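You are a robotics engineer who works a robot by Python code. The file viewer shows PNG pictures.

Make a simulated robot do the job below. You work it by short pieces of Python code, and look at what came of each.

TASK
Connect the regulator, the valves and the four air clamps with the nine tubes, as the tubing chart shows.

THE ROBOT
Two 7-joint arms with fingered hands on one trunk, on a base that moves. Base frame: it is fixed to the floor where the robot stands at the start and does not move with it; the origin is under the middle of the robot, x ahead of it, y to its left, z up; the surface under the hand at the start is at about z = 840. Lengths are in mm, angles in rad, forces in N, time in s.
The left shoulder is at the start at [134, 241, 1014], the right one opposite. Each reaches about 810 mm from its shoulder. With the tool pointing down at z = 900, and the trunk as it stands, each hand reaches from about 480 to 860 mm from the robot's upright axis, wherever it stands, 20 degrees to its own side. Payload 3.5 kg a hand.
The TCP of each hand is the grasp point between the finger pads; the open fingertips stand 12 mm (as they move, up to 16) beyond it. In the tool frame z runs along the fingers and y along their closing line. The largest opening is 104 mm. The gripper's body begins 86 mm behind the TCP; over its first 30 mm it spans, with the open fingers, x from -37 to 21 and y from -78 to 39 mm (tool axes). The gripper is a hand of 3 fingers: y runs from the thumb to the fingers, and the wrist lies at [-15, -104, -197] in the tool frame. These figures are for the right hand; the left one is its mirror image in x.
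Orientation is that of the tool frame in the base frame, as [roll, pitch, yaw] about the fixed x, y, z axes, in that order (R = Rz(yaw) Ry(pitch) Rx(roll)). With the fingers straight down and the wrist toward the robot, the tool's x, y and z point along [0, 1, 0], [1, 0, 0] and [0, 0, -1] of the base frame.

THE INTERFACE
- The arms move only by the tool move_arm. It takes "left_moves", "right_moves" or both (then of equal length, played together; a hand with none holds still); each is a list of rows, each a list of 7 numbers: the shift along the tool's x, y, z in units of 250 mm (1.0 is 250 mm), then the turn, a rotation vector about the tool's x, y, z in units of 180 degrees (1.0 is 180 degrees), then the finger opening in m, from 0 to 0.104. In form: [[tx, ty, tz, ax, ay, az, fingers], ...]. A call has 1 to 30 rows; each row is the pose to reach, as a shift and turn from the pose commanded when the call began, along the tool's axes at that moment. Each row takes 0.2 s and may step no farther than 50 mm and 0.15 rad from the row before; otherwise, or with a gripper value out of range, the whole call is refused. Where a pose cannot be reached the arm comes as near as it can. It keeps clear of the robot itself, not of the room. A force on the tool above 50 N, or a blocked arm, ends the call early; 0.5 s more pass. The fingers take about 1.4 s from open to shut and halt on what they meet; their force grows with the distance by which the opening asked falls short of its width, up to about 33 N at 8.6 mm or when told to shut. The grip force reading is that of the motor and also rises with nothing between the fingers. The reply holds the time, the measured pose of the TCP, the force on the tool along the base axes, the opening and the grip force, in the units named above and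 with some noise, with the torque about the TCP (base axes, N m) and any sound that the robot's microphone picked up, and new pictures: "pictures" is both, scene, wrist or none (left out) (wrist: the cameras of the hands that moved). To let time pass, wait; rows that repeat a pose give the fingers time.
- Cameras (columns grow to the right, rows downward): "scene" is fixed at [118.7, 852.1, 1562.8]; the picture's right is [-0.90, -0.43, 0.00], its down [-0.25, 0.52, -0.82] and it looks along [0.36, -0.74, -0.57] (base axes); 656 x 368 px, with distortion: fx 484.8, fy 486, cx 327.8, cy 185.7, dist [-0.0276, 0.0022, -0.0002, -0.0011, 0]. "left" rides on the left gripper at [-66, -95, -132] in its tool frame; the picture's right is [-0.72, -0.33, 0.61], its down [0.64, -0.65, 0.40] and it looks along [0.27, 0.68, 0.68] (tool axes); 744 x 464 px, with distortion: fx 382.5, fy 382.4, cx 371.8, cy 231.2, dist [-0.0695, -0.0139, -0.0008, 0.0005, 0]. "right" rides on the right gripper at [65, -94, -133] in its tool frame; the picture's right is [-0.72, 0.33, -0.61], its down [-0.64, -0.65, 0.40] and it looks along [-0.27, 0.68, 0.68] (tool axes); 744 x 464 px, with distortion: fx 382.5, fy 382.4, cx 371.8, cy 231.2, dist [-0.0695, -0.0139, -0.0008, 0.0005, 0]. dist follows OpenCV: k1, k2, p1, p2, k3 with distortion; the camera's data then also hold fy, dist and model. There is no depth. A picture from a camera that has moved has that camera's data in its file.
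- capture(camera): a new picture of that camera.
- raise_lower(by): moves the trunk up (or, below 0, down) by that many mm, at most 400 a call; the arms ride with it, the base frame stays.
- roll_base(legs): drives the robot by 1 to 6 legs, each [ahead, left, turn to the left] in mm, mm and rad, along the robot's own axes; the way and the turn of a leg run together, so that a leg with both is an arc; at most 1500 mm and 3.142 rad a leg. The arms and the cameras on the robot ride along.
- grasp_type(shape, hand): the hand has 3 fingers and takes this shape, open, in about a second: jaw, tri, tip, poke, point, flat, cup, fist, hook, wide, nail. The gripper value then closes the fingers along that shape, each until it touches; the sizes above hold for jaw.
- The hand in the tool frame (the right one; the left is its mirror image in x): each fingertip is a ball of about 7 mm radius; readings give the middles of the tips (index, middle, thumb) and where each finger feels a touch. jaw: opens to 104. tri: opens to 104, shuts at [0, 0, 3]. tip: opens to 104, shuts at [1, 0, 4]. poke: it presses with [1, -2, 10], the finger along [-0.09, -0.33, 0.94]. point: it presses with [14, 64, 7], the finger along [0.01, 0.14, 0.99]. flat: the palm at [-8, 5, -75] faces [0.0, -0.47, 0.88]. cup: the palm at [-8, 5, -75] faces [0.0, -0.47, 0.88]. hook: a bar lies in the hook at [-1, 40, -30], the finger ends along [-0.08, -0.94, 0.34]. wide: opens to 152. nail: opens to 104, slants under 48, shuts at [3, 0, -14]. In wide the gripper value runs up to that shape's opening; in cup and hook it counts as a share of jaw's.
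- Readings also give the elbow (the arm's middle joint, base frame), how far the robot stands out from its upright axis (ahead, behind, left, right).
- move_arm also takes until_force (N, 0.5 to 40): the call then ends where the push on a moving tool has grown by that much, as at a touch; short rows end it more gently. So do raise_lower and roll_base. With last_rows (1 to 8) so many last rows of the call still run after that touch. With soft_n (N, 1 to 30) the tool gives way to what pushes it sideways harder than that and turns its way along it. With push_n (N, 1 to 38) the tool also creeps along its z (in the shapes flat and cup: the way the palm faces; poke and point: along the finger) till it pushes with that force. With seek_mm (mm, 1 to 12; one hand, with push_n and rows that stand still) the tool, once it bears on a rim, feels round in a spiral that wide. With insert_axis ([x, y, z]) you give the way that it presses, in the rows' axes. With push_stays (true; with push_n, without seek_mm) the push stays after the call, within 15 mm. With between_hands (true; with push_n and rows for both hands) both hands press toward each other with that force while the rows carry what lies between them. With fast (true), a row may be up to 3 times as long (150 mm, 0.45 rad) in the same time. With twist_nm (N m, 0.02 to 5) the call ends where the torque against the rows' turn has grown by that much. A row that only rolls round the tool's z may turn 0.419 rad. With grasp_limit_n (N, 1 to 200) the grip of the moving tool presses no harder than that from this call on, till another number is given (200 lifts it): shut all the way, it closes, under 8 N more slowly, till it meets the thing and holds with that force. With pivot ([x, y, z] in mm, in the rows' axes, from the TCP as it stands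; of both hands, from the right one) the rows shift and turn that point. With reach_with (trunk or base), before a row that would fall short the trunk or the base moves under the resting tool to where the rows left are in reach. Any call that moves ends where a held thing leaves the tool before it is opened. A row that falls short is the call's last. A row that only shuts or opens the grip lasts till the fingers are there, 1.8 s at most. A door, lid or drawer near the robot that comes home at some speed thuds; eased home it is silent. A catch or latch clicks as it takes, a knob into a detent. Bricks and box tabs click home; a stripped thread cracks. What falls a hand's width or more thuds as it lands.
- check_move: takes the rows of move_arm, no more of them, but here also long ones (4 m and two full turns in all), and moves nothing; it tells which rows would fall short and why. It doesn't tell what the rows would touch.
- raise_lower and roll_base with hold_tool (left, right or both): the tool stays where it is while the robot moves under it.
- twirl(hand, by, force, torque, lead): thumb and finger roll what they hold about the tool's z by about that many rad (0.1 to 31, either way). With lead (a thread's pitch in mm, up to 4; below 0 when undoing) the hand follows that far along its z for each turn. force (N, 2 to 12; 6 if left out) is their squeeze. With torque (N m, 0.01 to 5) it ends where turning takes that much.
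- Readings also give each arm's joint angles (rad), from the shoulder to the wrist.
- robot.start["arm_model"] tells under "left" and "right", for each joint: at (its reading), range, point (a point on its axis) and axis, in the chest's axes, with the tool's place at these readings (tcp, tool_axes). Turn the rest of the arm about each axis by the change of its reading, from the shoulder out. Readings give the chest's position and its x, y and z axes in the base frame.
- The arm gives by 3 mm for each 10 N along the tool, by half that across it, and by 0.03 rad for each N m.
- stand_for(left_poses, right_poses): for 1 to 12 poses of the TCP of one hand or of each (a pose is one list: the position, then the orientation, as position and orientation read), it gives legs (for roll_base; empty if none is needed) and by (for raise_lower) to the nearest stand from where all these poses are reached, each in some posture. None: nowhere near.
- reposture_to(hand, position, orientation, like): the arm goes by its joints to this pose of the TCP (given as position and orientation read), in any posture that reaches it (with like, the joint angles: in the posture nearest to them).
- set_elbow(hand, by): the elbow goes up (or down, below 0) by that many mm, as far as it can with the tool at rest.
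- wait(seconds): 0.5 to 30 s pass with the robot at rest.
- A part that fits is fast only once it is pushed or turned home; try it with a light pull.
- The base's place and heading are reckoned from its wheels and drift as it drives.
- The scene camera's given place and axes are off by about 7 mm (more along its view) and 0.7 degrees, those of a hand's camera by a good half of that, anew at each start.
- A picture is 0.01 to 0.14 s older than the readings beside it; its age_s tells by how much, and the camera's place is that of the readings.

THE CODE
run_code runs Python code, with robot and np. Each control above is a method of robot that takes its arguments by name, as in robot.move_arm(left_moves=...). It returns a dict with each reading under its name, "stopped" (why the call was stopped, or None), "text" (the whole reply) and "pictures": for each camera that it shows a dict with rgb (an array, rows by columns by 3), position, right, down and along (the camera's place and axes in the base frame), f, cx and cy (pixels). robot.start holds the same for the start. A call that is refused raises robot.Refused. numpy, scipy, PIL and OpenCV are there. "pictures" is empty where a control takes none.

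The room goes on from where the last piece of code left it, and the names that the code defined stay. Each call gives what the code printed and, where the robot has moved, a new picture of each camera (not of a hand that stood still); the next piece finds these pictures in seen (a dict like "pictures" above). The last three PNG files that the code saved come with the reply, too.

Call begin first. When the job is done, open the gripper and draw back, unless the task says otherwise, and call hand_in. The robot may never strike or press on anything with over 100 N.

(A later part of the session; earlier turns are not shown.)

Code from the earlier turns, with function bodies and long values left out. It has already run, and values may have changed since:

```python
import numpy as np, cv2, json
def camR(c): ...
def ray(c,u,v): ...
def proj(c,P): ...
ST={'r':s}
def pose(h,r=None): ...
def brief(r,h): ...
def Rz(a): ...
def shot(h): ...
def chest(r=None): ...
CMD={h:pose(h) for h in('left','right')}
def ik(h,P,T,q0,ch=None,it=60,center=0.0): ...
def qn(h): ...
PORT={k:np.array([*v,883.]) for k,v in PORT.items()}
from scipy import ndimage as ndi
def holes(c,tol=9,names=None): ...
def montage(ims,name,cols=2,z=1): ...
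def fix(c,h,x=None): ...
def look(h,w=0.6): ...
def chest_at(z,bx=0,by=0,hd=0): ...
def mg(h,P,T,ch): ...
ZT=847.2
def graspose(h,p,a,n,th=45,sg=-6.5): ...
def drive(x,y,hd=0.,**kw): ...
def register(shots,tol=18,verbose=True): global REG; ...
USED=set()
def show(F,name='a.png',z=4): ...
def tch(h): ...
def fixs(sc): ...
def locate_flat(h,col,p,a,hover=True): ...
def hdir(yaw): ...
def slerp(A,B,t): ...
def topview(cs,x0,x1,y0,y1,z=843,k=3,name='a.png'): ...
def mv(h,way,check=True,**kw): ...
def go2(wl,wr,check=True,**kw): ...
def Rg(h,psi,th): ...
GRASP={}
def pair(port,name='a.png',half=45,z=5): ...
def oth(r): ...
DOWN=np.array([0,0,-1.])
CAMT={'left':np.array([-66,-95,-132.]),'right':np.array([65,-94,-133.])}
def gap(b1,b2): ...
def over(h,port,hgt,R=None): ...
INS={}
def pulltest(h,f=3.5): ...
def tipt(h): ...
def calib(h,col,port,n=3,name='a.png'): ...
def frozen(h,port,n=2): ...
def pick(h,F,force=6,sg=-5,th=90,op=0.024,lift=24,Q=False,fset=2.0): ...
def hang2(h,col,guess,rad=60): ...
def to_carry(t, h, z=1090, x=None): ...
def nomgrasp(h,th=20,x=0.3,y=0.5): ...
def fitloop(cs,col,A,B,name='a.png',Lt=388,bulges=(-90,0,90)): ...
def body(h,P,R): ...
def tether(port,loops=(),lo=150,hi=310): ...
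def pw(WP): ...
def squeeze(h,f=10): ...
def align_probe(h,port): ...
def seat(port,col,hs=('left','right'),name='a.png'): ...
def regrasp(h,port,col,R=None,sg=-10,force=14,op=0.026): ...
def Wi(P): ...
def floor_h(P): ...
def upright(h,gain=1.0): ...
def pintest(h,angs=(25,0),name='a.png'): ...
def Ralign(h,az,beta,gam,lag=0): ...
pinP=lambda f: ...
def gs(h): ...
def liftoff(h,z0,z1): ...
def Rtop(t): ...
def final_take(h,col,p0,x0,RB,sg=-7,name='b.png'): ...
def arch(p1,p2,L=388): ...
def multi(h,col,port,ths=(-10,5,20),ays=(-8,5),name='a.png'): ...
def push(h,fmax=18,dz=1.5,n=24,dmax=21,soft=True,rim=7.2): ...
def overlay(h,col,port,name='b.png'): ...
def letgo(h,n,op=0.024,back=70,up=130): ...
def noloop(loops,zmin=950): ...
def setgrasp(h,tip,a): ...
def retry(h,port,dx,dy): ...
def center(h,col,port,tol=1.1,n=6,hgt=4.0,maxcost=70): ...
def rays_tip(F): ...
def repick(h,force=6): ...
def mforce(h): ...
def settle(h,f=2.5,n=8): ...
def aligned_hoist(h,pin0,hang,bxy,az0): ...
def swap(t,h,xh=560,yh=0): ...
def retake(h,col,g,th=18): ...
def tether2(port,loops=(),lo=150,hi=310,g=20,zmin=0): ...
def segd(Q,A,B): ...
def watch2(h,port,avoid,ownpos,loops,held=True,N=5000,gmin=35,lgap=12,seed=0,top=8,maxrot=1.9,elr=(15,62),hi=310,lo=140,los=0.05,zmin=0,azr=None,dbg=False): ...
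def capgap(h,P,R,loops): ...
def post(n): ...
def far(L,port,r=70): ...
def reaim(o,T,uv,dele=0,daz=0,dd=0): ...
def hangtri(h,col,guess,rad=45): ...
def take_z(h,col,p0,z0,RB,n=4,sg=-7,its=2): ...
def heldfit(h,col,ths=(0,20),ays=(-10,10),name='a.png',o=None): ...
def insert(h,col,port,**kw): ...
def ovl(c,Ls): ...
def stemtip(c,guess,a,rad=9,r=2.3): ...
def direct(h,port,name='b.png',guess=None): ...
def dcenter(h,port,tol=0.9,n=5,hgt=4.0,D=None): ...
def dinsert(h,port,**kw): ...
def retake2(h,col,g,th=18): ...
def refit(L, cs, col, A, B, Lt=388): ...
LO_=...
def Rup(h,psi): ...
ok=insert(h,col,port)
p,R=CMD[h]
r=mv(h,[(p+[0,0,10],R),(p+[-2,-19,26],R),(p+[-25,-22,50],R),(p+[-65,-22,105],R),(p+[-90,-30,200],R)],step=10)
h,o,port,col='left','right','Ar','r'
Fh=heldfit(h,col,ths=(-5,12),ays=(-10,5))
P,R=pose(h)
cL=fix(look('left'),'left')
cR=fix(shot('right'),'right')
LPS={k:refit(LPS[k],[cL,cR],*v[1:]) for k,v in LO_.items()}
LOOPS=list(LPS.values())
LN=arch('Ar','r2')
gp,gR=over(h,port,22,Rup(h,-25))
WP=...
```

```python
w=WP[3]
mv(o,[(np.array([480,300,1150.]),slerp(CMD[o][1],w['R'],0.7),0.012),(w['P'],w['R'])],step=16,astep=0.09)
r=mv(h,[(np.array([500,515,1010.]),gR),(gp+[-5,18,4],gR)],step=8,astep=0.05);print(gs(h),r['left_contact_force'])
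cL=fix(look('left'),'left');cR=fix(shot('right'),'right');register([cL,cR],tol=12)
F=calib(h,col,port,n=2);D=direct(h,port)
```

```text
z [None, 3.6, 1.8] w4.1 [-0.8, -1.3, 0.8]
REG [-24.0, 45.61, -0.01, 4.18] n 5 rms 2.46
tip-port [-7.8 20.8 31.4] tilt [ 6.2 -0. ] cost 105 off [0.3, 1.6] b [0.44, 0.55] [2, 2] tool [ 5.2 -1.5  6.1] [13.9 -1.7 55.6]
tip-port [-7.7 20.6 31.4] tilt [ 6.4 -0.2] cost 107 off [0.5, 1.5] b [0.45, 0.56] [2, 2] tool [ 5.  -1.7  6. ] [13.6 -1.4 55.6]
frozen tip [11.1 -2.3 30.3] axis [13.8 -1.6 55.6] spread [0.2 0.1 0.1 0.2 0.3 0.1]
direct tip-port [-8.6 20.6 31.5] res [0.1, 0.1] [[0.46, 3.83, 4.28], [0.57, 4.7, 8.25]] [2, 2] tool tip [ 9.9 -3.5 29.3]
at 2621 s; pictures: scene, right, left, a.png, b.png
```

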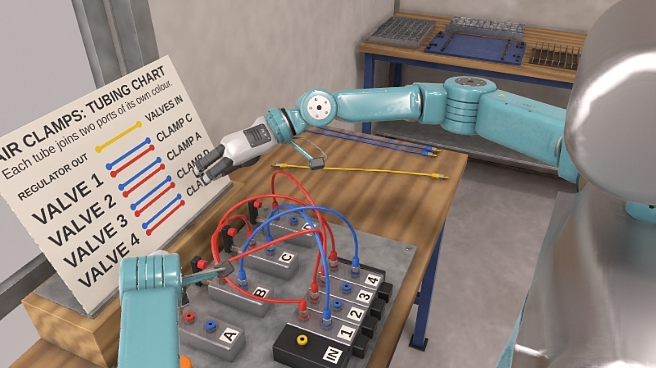

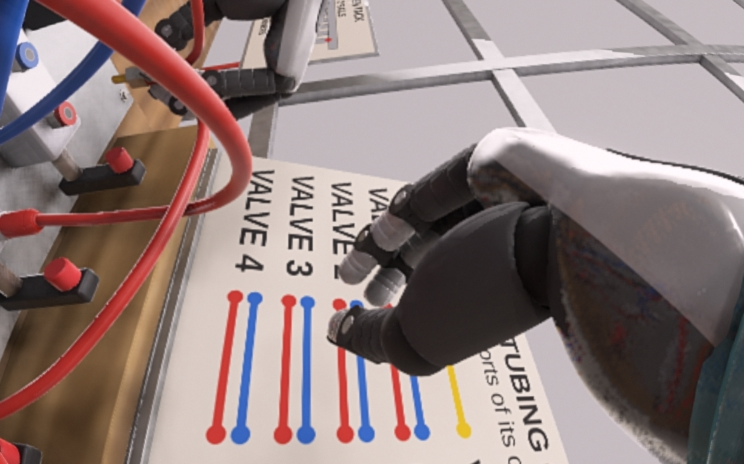

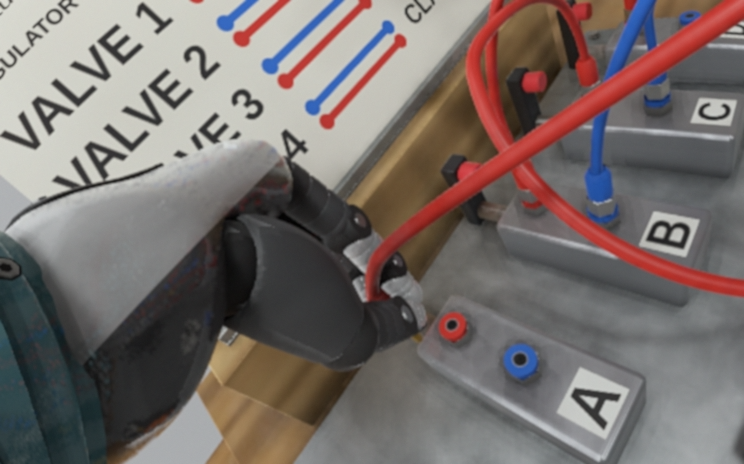

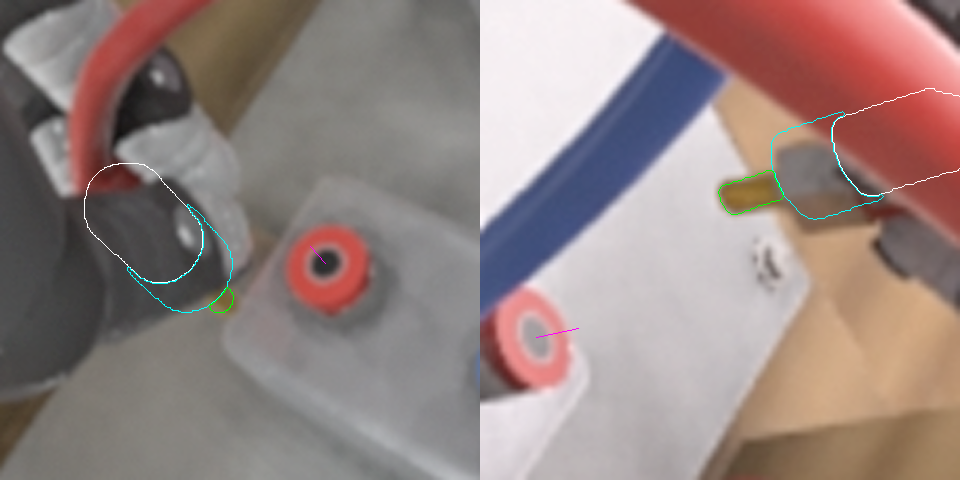

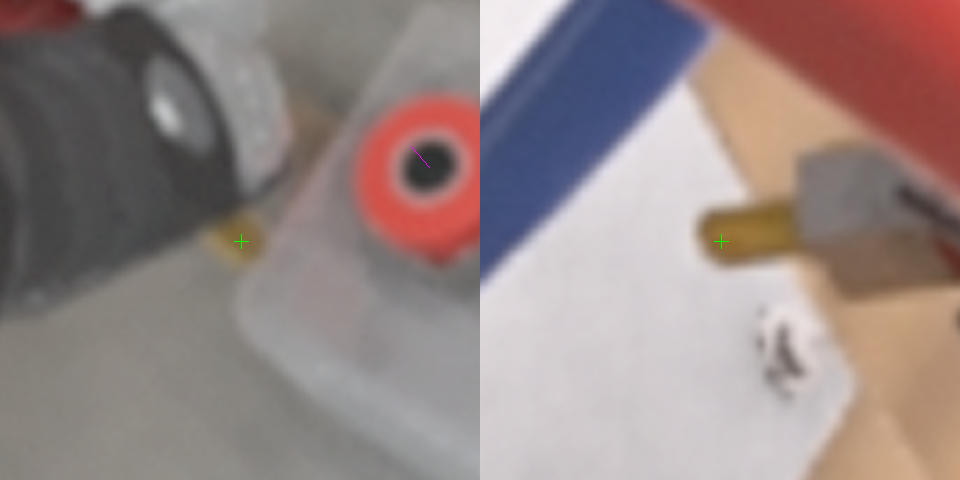

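```python
def losang(o,P,R,T,loops):
    C=P+R@CAMT[o];Q=np.vstack(loops);dd,t=segd(Q,C,T);return (dd/np.maximum(t*np.linalg.norm(T-C),20)).min()
T=PORT[port]+[0,0,22]
for dele,daz,dd in((0,0,0),(8,0,0),(8,8,0),(4,12,0),(10,14,0),(0,18,0),(6,20,0)):
    P,R=reaim(o,T,(-.62,-.27),dele,daz,dd);b=body(o,P,R);q,e1,e2,mm,_=ik(o,P,R,qn(o),it=40,center=0.3)
    print(dele,daz,P,'gap %.0f lg %.0f floor %.0f los %.2f ik %.1f %.2f'%(gap(b,body(h,*CMD[h])),min(capgap(o,P,R,LOOPS+[LN])),min(p[2]-r-floor_h(p[:2]) for p,r in b),losang(o,P,R,T,LOOPS),e1,mm))
```

```text
0 0 [ 581.3  360.6 1077.9] gap 123 lg 35 floor 108 los 0.06 ik 0.0 0.90
8 0 [ 589.5  381.3 1092.6] gap 106 lg 47 floor 123 los 0.08 ik 0.0 0.80
8 8 [ 605.8  389.3 1092.6] gap 107 lg 60 floor 123 los 0.10 ik 0.0 0.64
4 12 [ 611.6  382.9 1085.6] gap 116 lg 62 floor 116 los 0.12 ik 0.0 0.58
10 14 [ 617.9  402.5 1095.8] gap 103 lg 74 floor 126 los 0.04 ik 0.0 0.21
0 18 [ 623.   380.1 1077.9] gap 120 lg 72 floor 108 los 0.07 ik 13.7 0.10
6 20 [ 627.6  399.6 1089.2] gap 111 lg 80 floor 119 los 0.02 ik 28.4 0.00
at 2621 s; pictures: none, as the robot has not moved
```

```python
mv(o,reaim(o,T,(-.62,-.27),4,12,0),step=12)
setgrasp(h,[9.9,-3.5,30],[13,-7,55.5])
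F=calib(h,col,port,n=2);D=direct(h,port)
```

```text
tip-port [-8.2 20.7 31.7] tilt [1.5 2.7] cost 88 off [0.1, 0.7] b [0.45, 0.45] [2, 2] tool [4.1 0.1 5.4] [14.3 -7.  55. ]
tip-port [-8.4 20.7 32. ] tilt [0.9 3.5] cost 88 off [0.0, 0.7] b [0.44, 0.45] [2, 2] tool [3.8 0.6 5.2] [14.8 -7.9 54.8]
frozen tip [10.3 -2.9 29.2] axis [14.6 -7.5 54.9] spread [0.1 0.1 0.3 0.4 0.9 0.2]
direct tip-port [-8.7 20.8 31.7] res [0.2, 0.2] [[0.47, 3.96, 4.12], [0.46, 4.21, 7.36]] [2, 2] tool tip [10.  -3.6 29. ]
at 2625 s; pictures: scene, right, a.png, b.png
```

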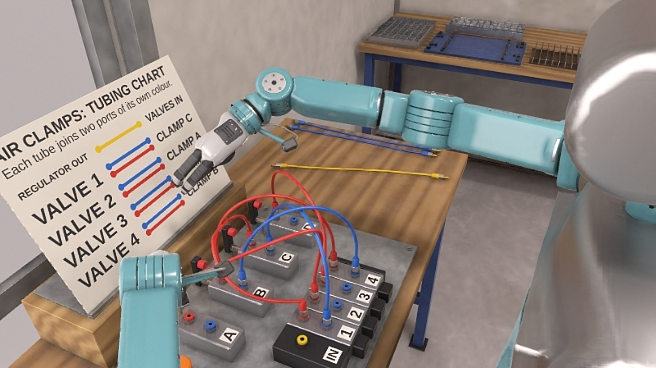

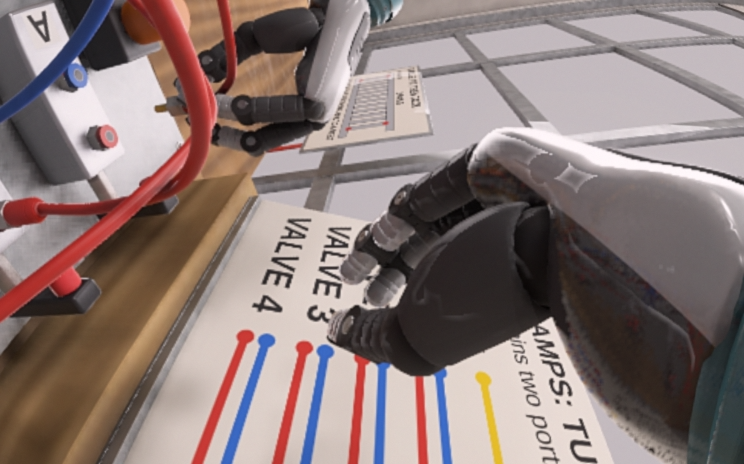

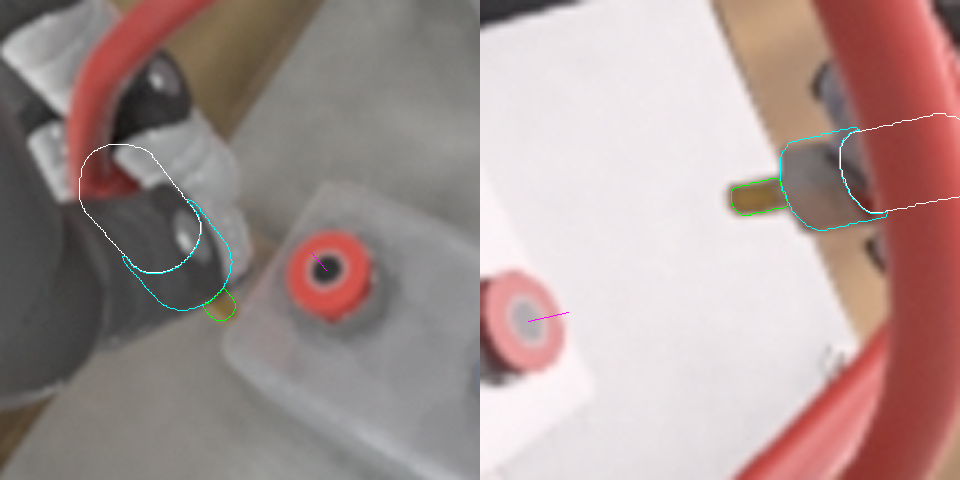

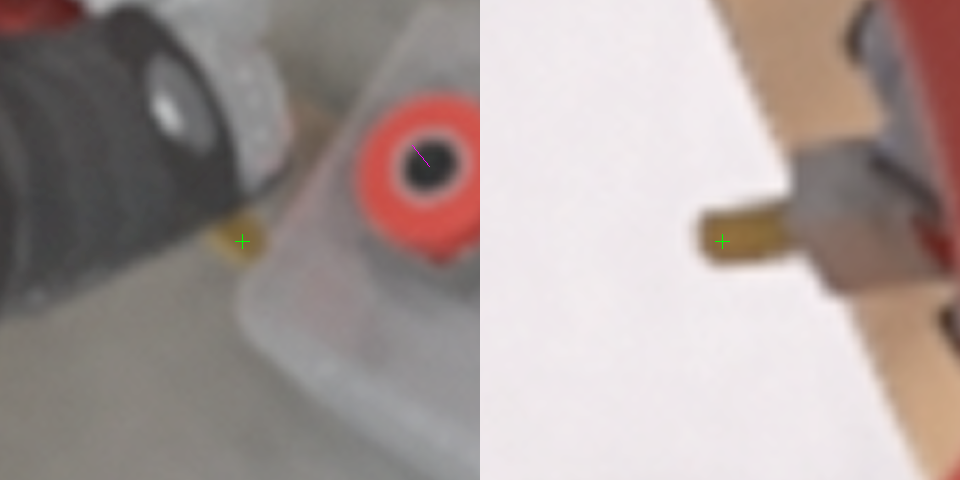

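```python
ok=dinsert(h,port,D=D);print(ok,tch(h))
```

```text
direct tip-port [0.3 3.6 5.3] res [0.6, 0.6] [[0.24, 2.31, 5.58], [0.2, 4.46, 4.08]] [2, 2] tool tip [ 9.4 -6.  29.9]
direct tip-port [-2.2 -0.6  6.4] res [0.9, 0.9] [[0.33, 3.09, 5.76], [0.32, 4.55, 3.66]] [2, 2] tool tip [ 8.5 -5.9 27.1]
direct tip-port [2.5 0.7 1.8] res [2.9, 2.9] [[0.29, 3.17, 6.8], [0.2, 4.05, 1.76]] [2, 2] tool tip [10.2 -6.  31.5]
unsure
not centred
False t2634 [None, [6.0, 8.4, 4.3], [-1.1, -3.6, 2.5]] g10.4 w4.2 T[0.03, 0.01, 0.0]
at 2634 s; pictures: scene, left, b.png
```

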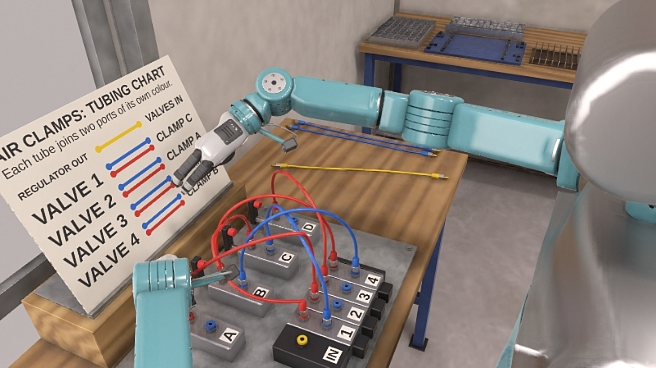

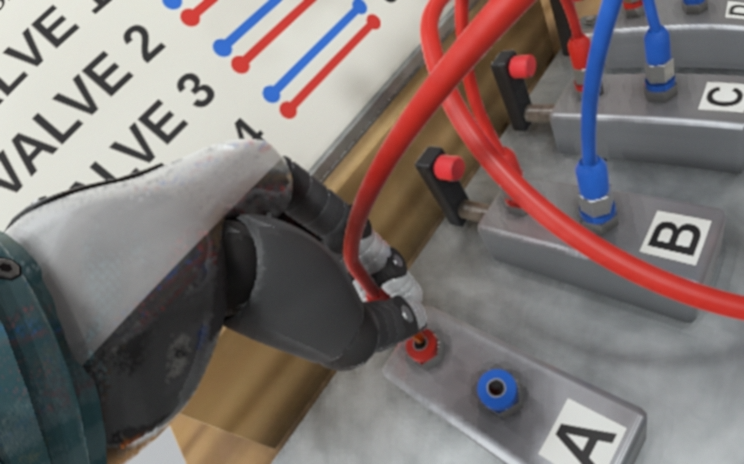

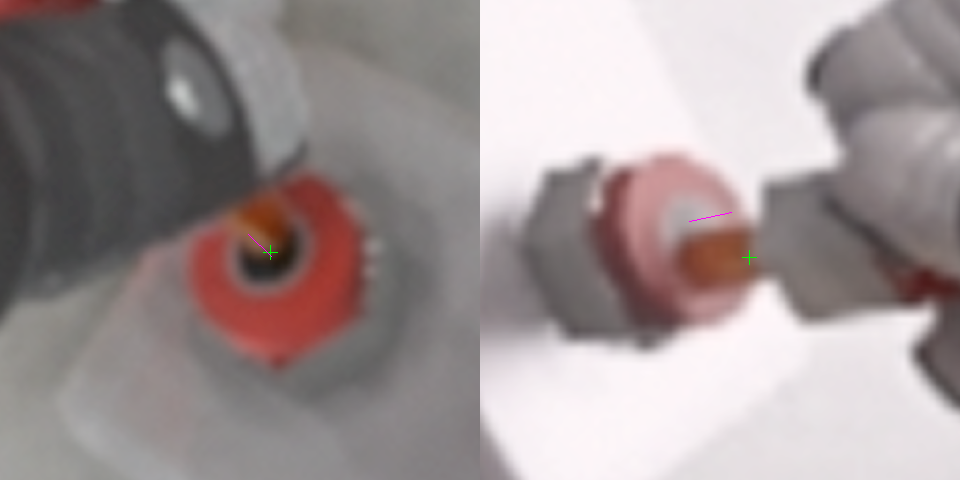

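```python
def stemtip(c,guess,a,rad=9,r=2.3,gate=0.3):
    sc=c['f']/((guess-c['position'])@camR(c))[2];k=4;u,v=proj(c,guess-a*3)[0];w=int(rad*sc)+3;u0,v0=int(u)-w,int(v)-w
    im=cv2.copyMakeBorder(c['rgb'],60,60,60,60,cv2.BORDER_CONSTANT)[v0+60:v0+60+2*w,u0+60:u0+60+2*w]
    f=cv2.resize(im,None,fx=k,fy=k,interpolation=cv2.INTER_CUBIC).astype(np.float32)
    q=(f[...,1]-f[...,2])/(f[...,1]+12)*np.clip(((f[...,1]+1)/(f[...,0]+1)-gate)/0.1,0,1);q=cv2.GaussianBlur(q,(0,0),1.5)
    Y,X=np.mgrid[:q.shape[0],:q.shape[1]];X=(X+.5)/k-.5+u0;Y=(Y+.5)/k-.5+v0;q=q*(np.hypot(X-u,Y-v)<rad*sc)
    hi=q.max();m=q>0.55*hi;lab,n=ndi.label(m);m=lab==lab.ravel()[np.argmax(q)]
    e=proj(c,guess+a*5)[0]-proj(c,guess)[0];e/=np.linalg.norm(e);t=np.array([-e[1],e[0]]);S=X[m]*e[0]+Y[m]*e[1];Tt=X[m]*t[0]+Y[m]*t[1]
    d=guess-c['position'];d/=np.linalg.norm(d);s=np.percentile(S,99)-r*abs(d@a)*sc*0.75;sel=S>s-3.5*sc;tt=(np.percentile(Tt[sel],3)+np.percentile(Tt[sel],97))/2
    return s*e+tt*t,hi,np.ptp(Tt[sel])/sc,np.ptp(S)/sc
setgrasp(h,[10.1,-3.4,29.1],GRASP[h][1]);fz=frozen(h,port);D=direct(h,port)
```

```text
frozen err [4.8 0.2 4.6] tilt [1.2 3. ] ['Ar', 'Ab']
direct tip-port [ 2.8 -1.3 -0.7] res [1.3, 1.3] [[0.46, 4.23, 5.55], [0.35, 4.15, 5.7]] [2, 2] tool tip [ 9.  -5.2 34.5]
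at 2635 s; pictures: scene, b.png
```

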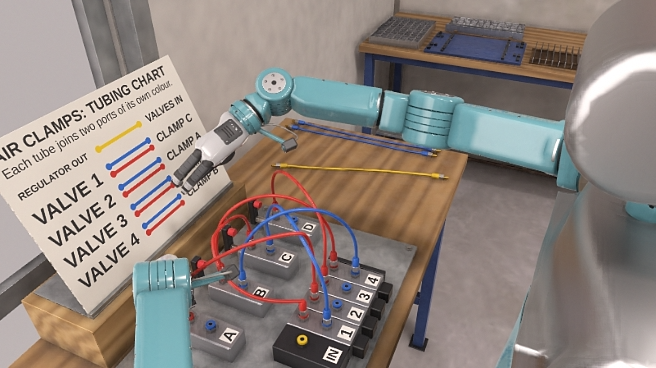

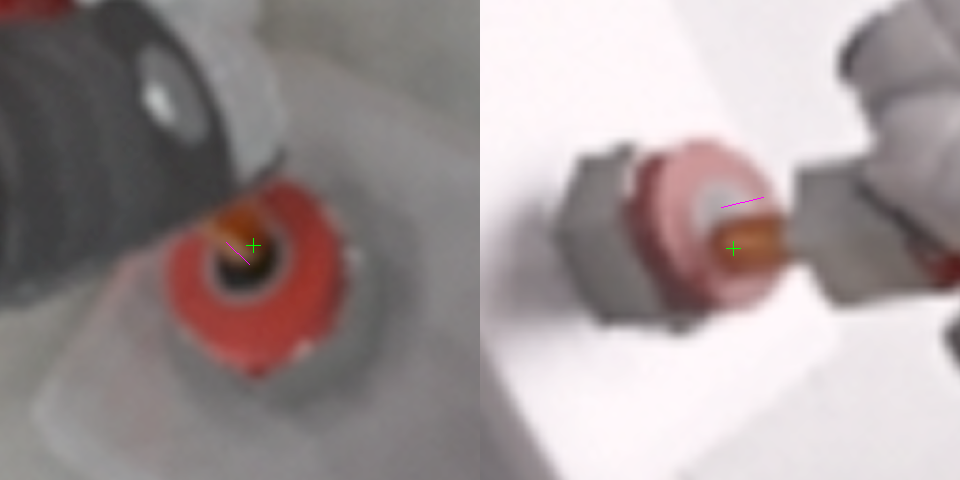

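```python
p,R=CMD[h];mv(h,[(p+[0,0,4],R),(p+[-3.8,0.6,4],R),(p+[-3.8,0.6,4],R)],step=3);mv(h,(p+[-3.8,0.6,0],R),step=1.25)
fz=frozen(h,port);D=direct(h,port)
```

```text
frozen err [-0.1 -0.4  2.1] tilt [1.2 3. ] ['Ab']
direct tip-port [-3.3 -1.9  2.5] res [0.7, 0.7] [[0.53, 3.78, 3.85], [0.36, 4.03, 5.97]] [1, 2] tool tip [ 7.2 -5.5 29. ]
at 2639 s; pictures: scene, left, b.png
```

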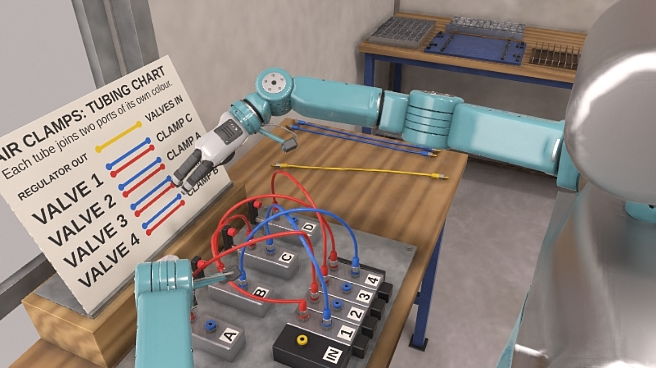

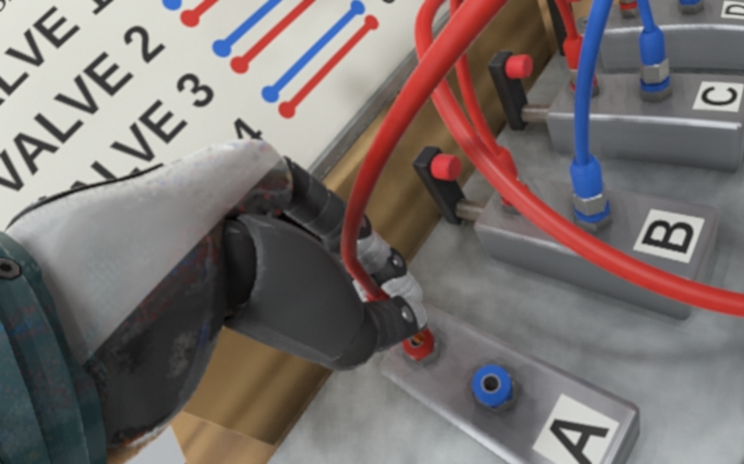

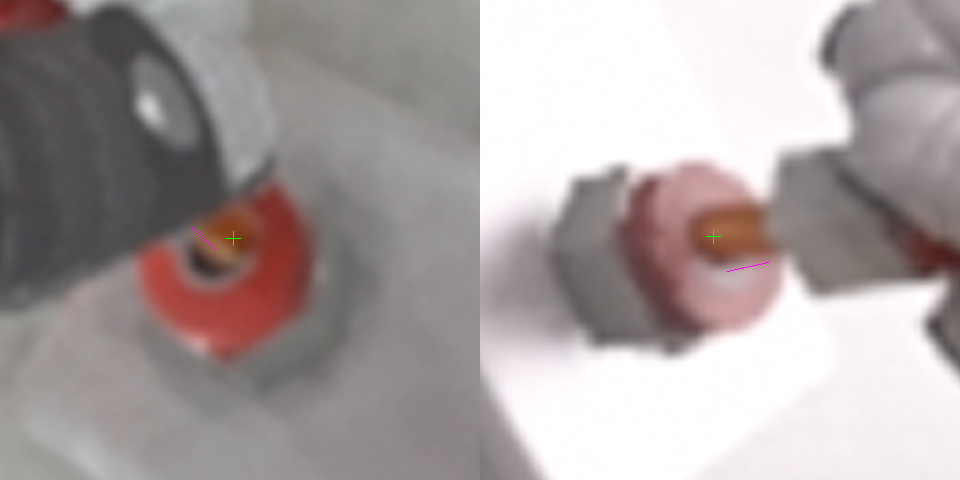

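```python
def local(c,port,rad=125):
    hs=holes(c,8,[n for n in PORT if n not in USED and np.linalg.norm(PORT[n]-PORT[port])<rad])
    near=any(ST['r'].get(k+'_touch') and np.linalg.norm(pose(k)[0]+pose(k)[1]@tipt(k)-PORT[port])<14 for k in GRASP)
    if near and len(hs)>1: hs.pop(port,None)
    if not hs: return c,0
    ds=[];ws=[]
    for n,b in hs.items():
        o_,d=ray(c,b[0],b[1]);v=PORT[n]-o_;ds.append(v-d*(v@d));ws.append(1/(30+np.linalg.norm(PORT[n]-PORT[port]))**2)
    c=dict(c);c['position']=c['position']+np.average(ds,0,ws);return c,list(hs)
p,R=CMD[h];mv(h,[(p+[0,0,4],R),(p+[1.4,1.8,4],R),(p+[1.4,1.8,4],R)],step=3);mv(h,(p+[1.4,1.8,0.5],R),step=1.25)
D=direct(h,port)
```

```text
direct tip-port [-0.2  0.4  0.7] res [0.4, 0.4] [[0.5, 3.99, 4.65], [0.34, 4.28, 5.85]] [1, 1] tool tip [ 7.6 -4.6 30.5]
at 2641 s; pictures: scene, b.png
```

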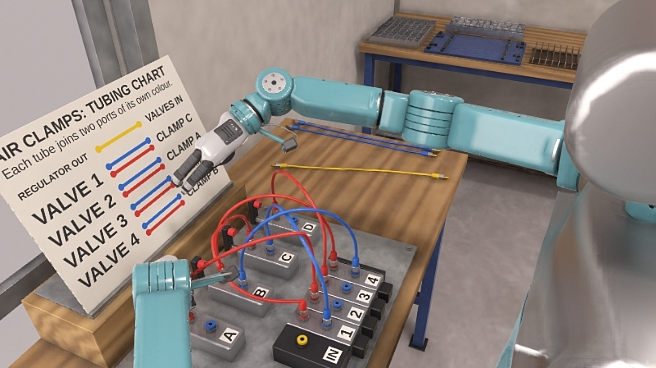

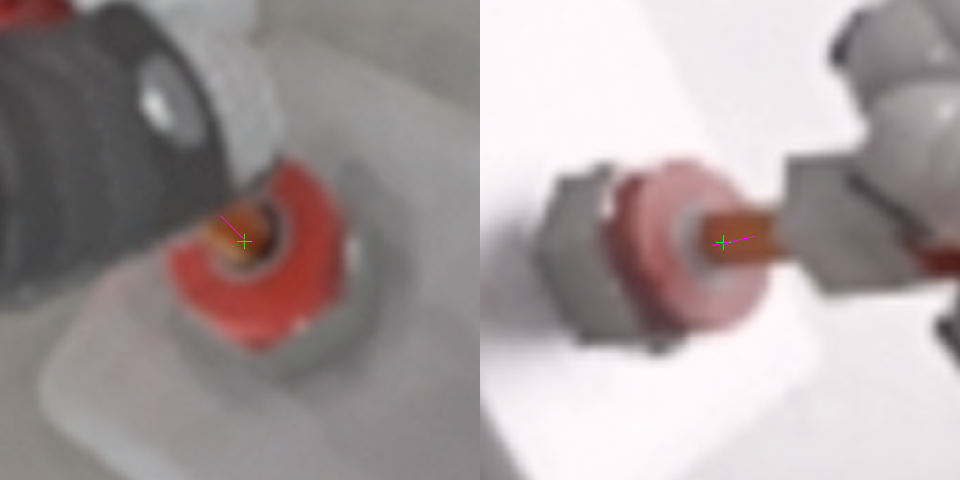

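```python
INS['Z0']=pose(h)[0][2]-1.2
ok=push(h)
if ok: ok=pulltest(h)
pair(port,half=30);print(ok)
```

```text
d-1.0 F-0.2  | d-0.3 F0.8  | d1.4 F2.1  | d2.0 F2.9  | d2.3 F3.9  | d5.1 F3.0  | d5.6 F4.6  | d5.5 F6.3  | d8.7 F8.2  | d9.1 F9.6  | d8.2 F11.1  | d8.7 F11.8  | d9.3 F13.0  | d9.8 F14.7  | d8.8 F15.2  | d9.7 F17.5  | d13.8 F16.3 ['heard: snap'] | t2653 [None, [6.4, 7.6, 5.5], [-2.6, -3.6, 1.5]] g10.4 w5.3 T[0.05, -0.13, 0.01]
pull [0.36, -0.72, -4.58] rise 1.0 True
True
at 2660 s; pictures: scene, left, a.png
```

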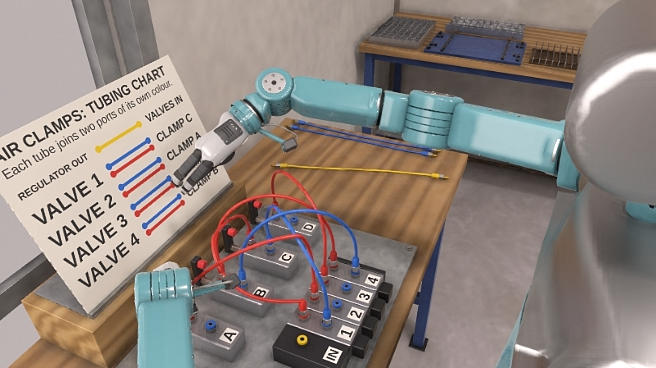

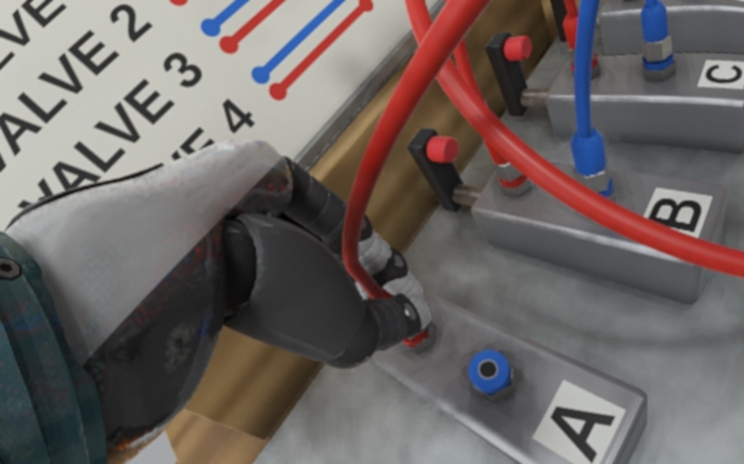

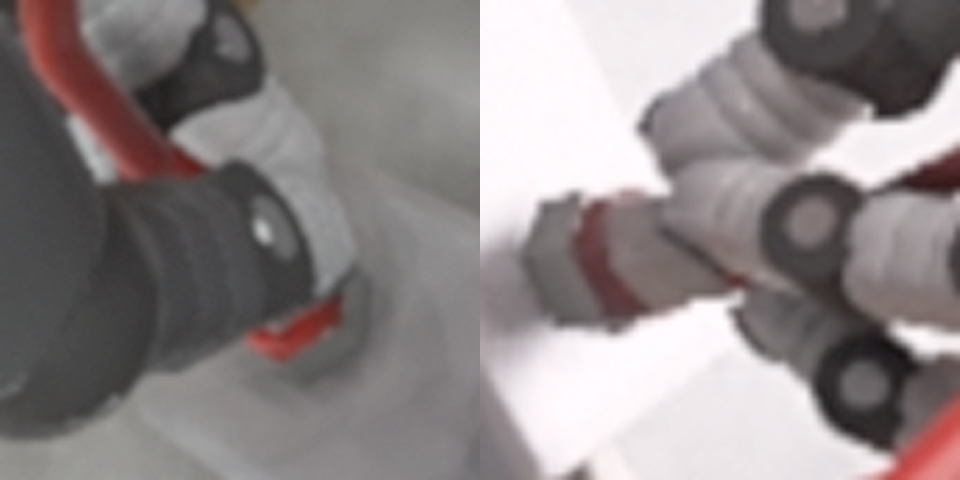

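```python
USED.add('Ar')
p,R=CMD[h];mv(h,[(p,R,0.03),(p,R,0.03)],strict=False)
r=mv(h,[(p+[0,0,14],R),(p+[4,22,34],R),(p+[0,55,70],R),(p+[-40,75,130],R),(p+[-100,75,235],R)],step=10);print(brief(r,h),oth(r))
p,R=CMD[o];mv(o,[(p+[-50,-60,60],R),(np.array([450,160,1150.]),Rg('right',0,25))],step=18)
cL=fix(look('left'),'left');cR=fix(shot('right'),'right');register([cL,cR],tol=14)
LO_['Ar']=(None,'r','Ar','r2');LPS['Ar']=arch('Ar','r2')
LPS={k:refit(LPS[k],[cL,cR],*v[1:]) for k,v in LO_.items()};LOOPS=list(LPS.values());montage([ovl(cR,LOOPS),ovl(cL,LOOPS)],'a.png',2)
```

```text
t2670 left p[ 441.3  576.6 1155.8] F[0.  0.9 0.2] w29.4 g0.0 stop:None []
REG [-24.69, 47.24, -0.4, 3.91] n 6 rms 0.74
at 2675 s; pictures: scene, right, left, a.png
```

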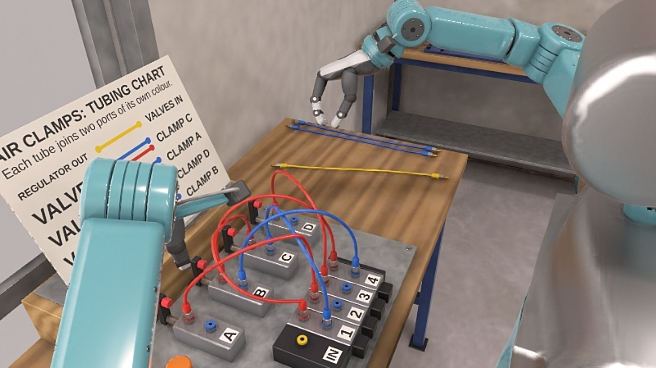

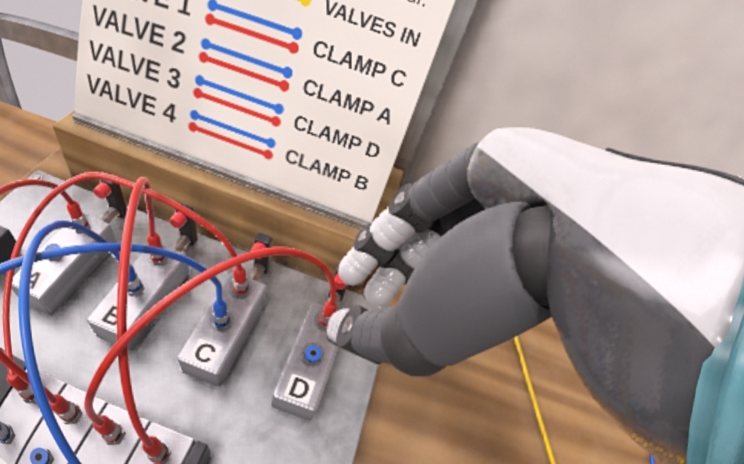

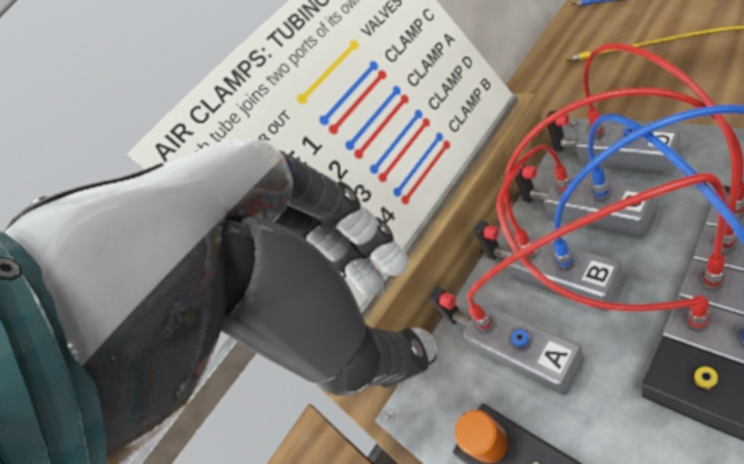

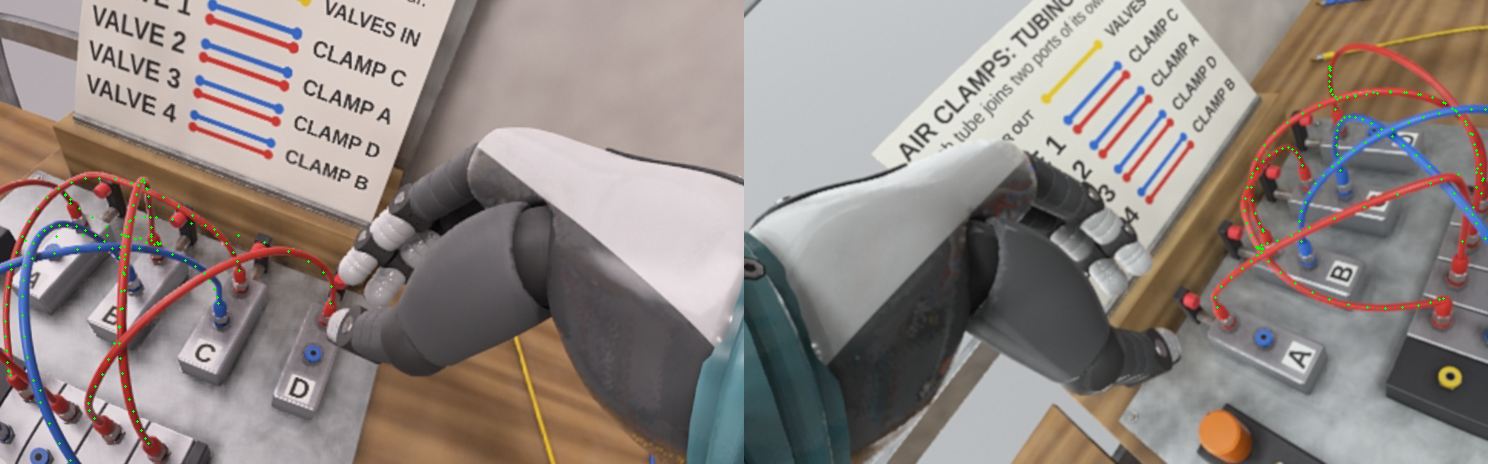

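```python
LPS['Dr']=arch('Dr','r3')
go2((np.array([420,640,1180.]),Rg('left',0,15)),(np.array([380,130,1160.]),Rg('right',0,15)),step=25,astep=0.1)
drive(-175,0);drive(-150,-590)
sc=fixs(shot('scene'));cL=fix(look('left'),'left');topview([cL,sc],250,870,-420,-20,k=1.3)
```

```text
base [-173.2, -10.6, 0.003] None []
base [-151.1, -590.5, 0.005] None []
at 2684 s; pictures: scene, right, left, a.png
```

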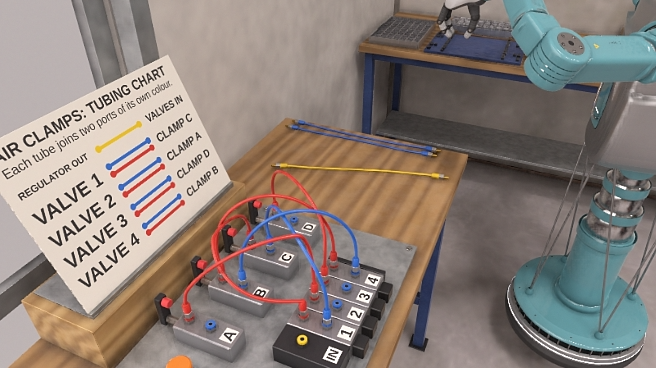

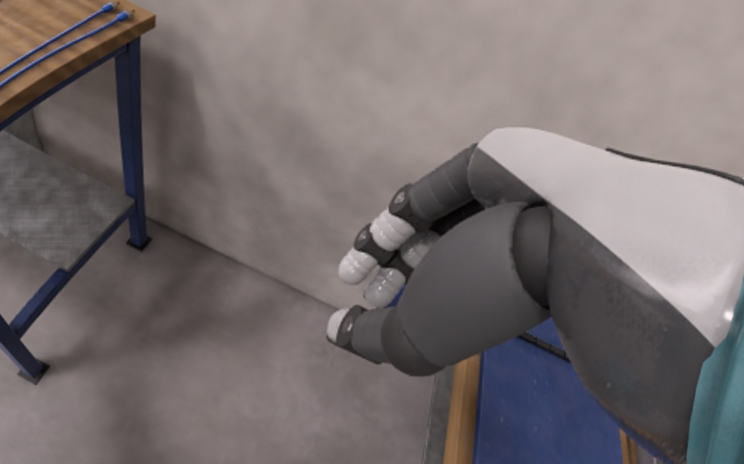

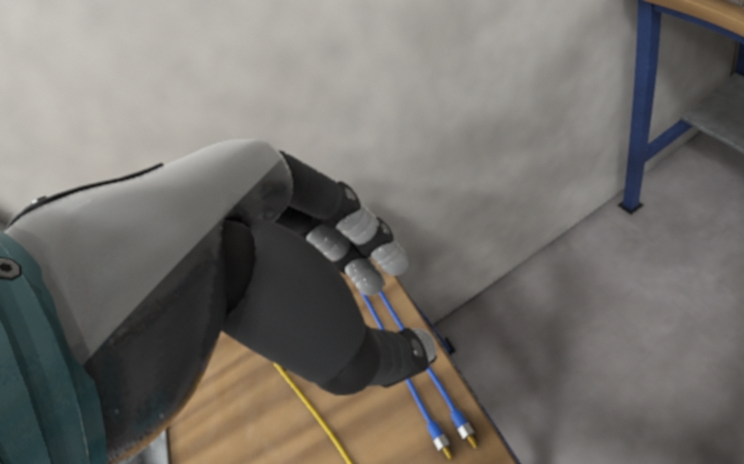

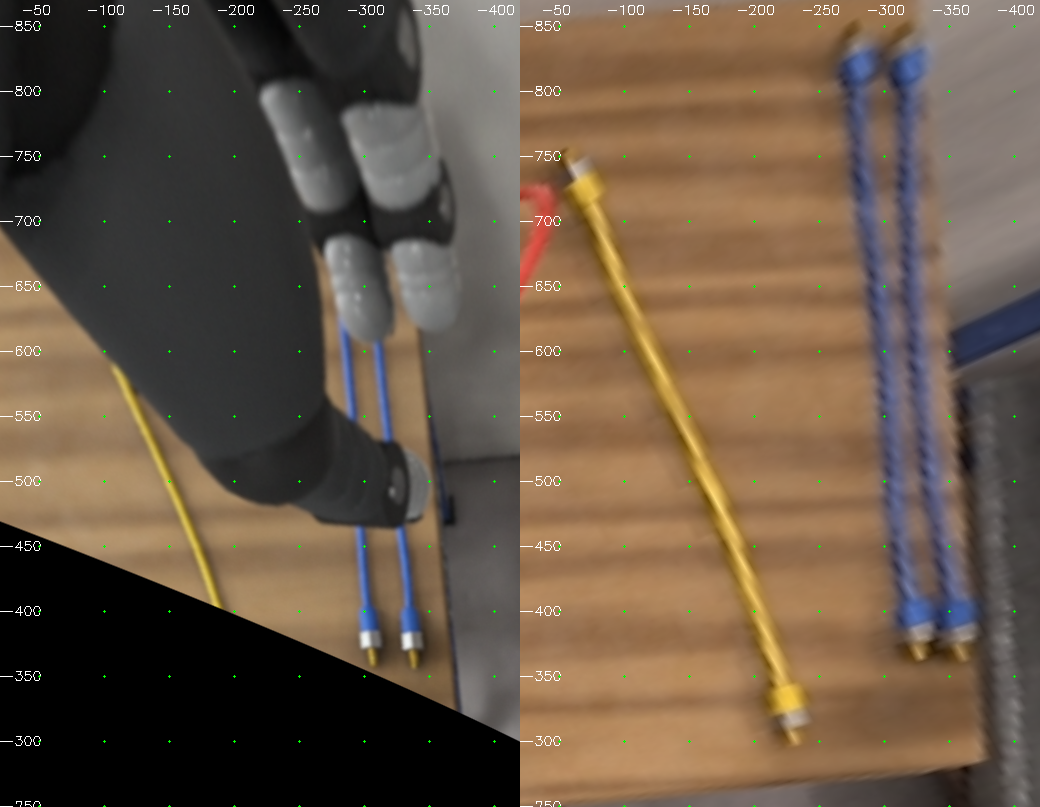

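```python
gp,gR=graspose('left',np.array([385,-305,ZT]),hdir(183),DOWN,90,-5);print(gp,gR,mg('left',gp,gR,chest()))
mv('left',(gp-gR@[-30,25,150],gR,0.03),step=20,astep=0.1)
F=locate_flat('left','b',np.array([385,-305,ZT]),hdir(183));show(F,'b.png')
F4=locate_flat('left','b',F['p']+[-1,-32,0],hdir(183),hover=False)
c=fix(shot('left'),'left');topview([c],330,530,-400,-230)
```

```text
[ 389.6 -304.3  850.8] [[-1.  -0.1 -0. ]
 [-0.1  1.  -0. ]
 [ 0.  -0.  -1. ]] 0.38
p[ 384.9 -304.2  847.4] a[-57.   -5.9  -0. ] cost 7.6 off[0.0] dr[0.] b[0.78]
p[ 384.2 -335.6  847.4] a[-57.   -5.6   0. ] cost 4.7 off[0.0] dr[0.2] b[0.72]
at 2690 s; pictures: scene, left, b.png, a.png
```

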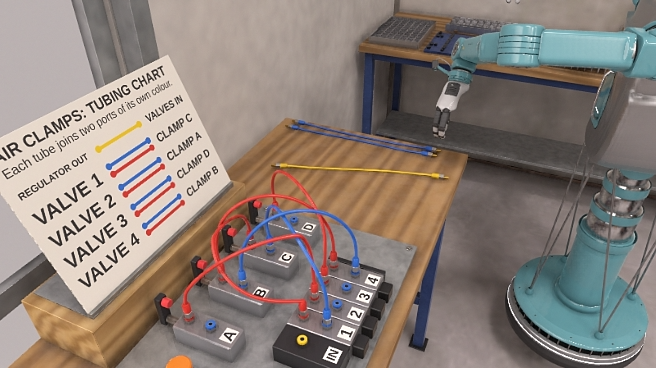

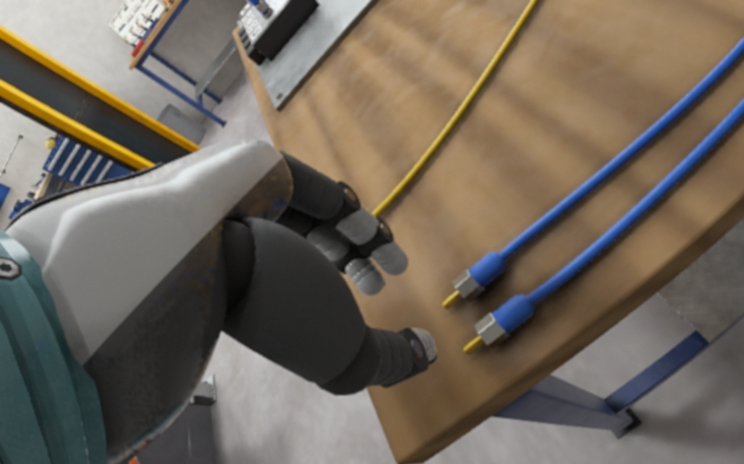

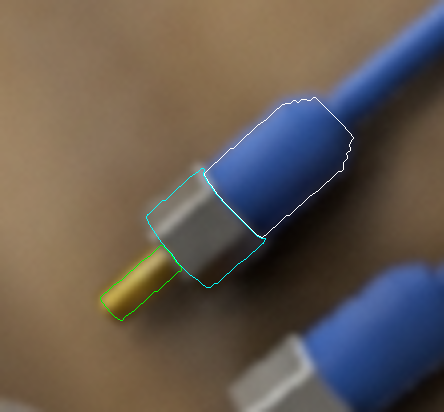

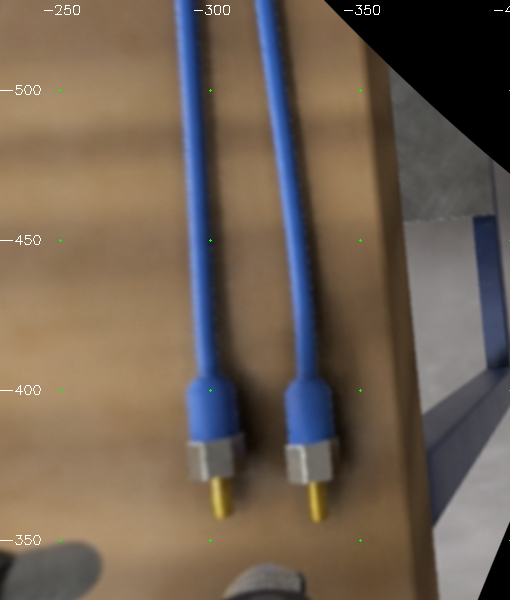

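```python
Fs_=dict(F);Fs_['p']=F['p']+[0,3.5,0]
T=pick('left',Fs_)
c=fix(shot('left'),'left');F4=locate_flat('left','b',F4['p'],hdir(183),hover=False)
```

```text
t2695 left p[ 389.6 -299.7  852.5] F[ 0.5 -0.1  0.7] w26.0 g0. [ 389.4 -299.7  850.8]
z 852.5 F 0.4 --- | z 852.8 F 1.9 --o | z 852.7 F 4.2 o-- | z 852.5 F 6.3 o-o | 
t2700 left p[ 390.2 -301.2  852.8] F[ 0.5 -1.2  8.6] w2.0 g5.4
touch  [[-8.0, 5.2, 5.1], [9.1, 6.2, 5.7], [1.1, -9.3, 5.4]] tips [[-8.8, 9.4, 4.4], [8.2, 10.5, 4.9], [0.6, -14.4, 3.3]] w 6.1 6.1
p[ 383.  -337.6  847.4] a[-57.   -5.7   0.3] cost 4.2 off[0.0] dr[0.1] b[0.89]
at 2704 s; pictures: scene, left
```

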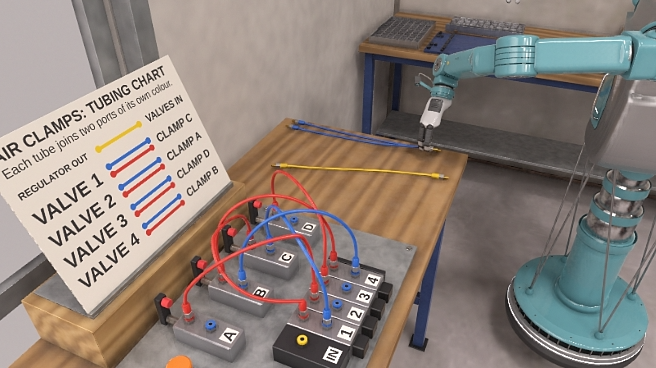

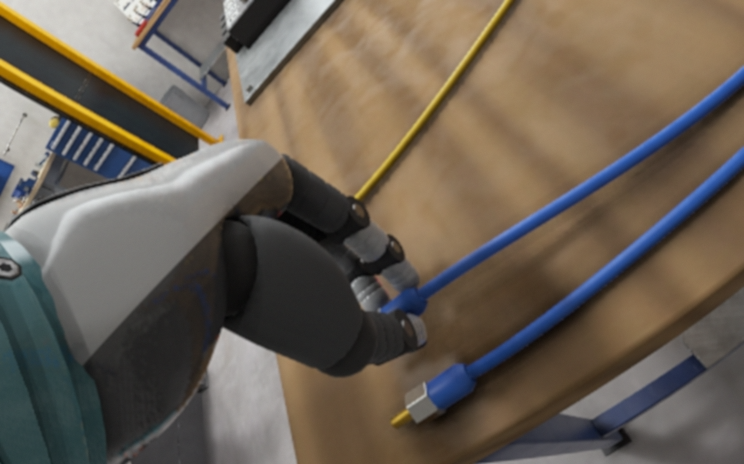

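```python
p,R=CMD['left'];mv('left',(p+[0,30,0],Rz(-5)@R),step=8)
T=repick('left')
Fi=np.array(ST['r']['left_fingertips']);d=T[:,2]-Fi[:,2];print(d)
if max(d[0],d[2])>1.6: T=repick('left')
```

```text
z 853.2 F -0.1 --- | z 852.6 F 0.9 -o- | z 852.4 F 2.3 --o | z 852.1 F 4.0 oo- | z 852.4 F 4.3 o-o | 
t2717 left p[ 389.8 -270.6  854.2] F[ 0.  -0.4  5.2] w7.0 g5.9
touch  [[-7.1, 4.6, 5.0], [9.0, 6.1, 5.9], [-0.4, -7.8, 5.1]] tips [[-9.2, 10.5, 4.4], [9.9, 10.6, 3.2], [-0.7, -13.8, 2.8]] w 7.0 7.0
[0.6 2.7 2.3]
z 853.2 F 0.2 --- | z 853.5 F 2.1 o-o | z 853.5 F 2.4 o-o | z 853.6 F 2.4 --o | z 853.4 F 4.7 oo- | z 852.1 F 5.2 o-o | 
t2733 left p[ 390.5 -270.4  852.3] F[ 0.8 -0.3  6.6] w5.3 g6.1
touch  [[-6.0, 5.2, 5.2], [8.4, 5.5, 4.6], [0.6, -6.8, 3.9]] tips [[-9.0, 9.7, 3.9], [8.8, 10.4, 2.8], [0.2, -12.5, 2.9]] w 7.2 7.2
at 2736 s; pictures: scene, left
```

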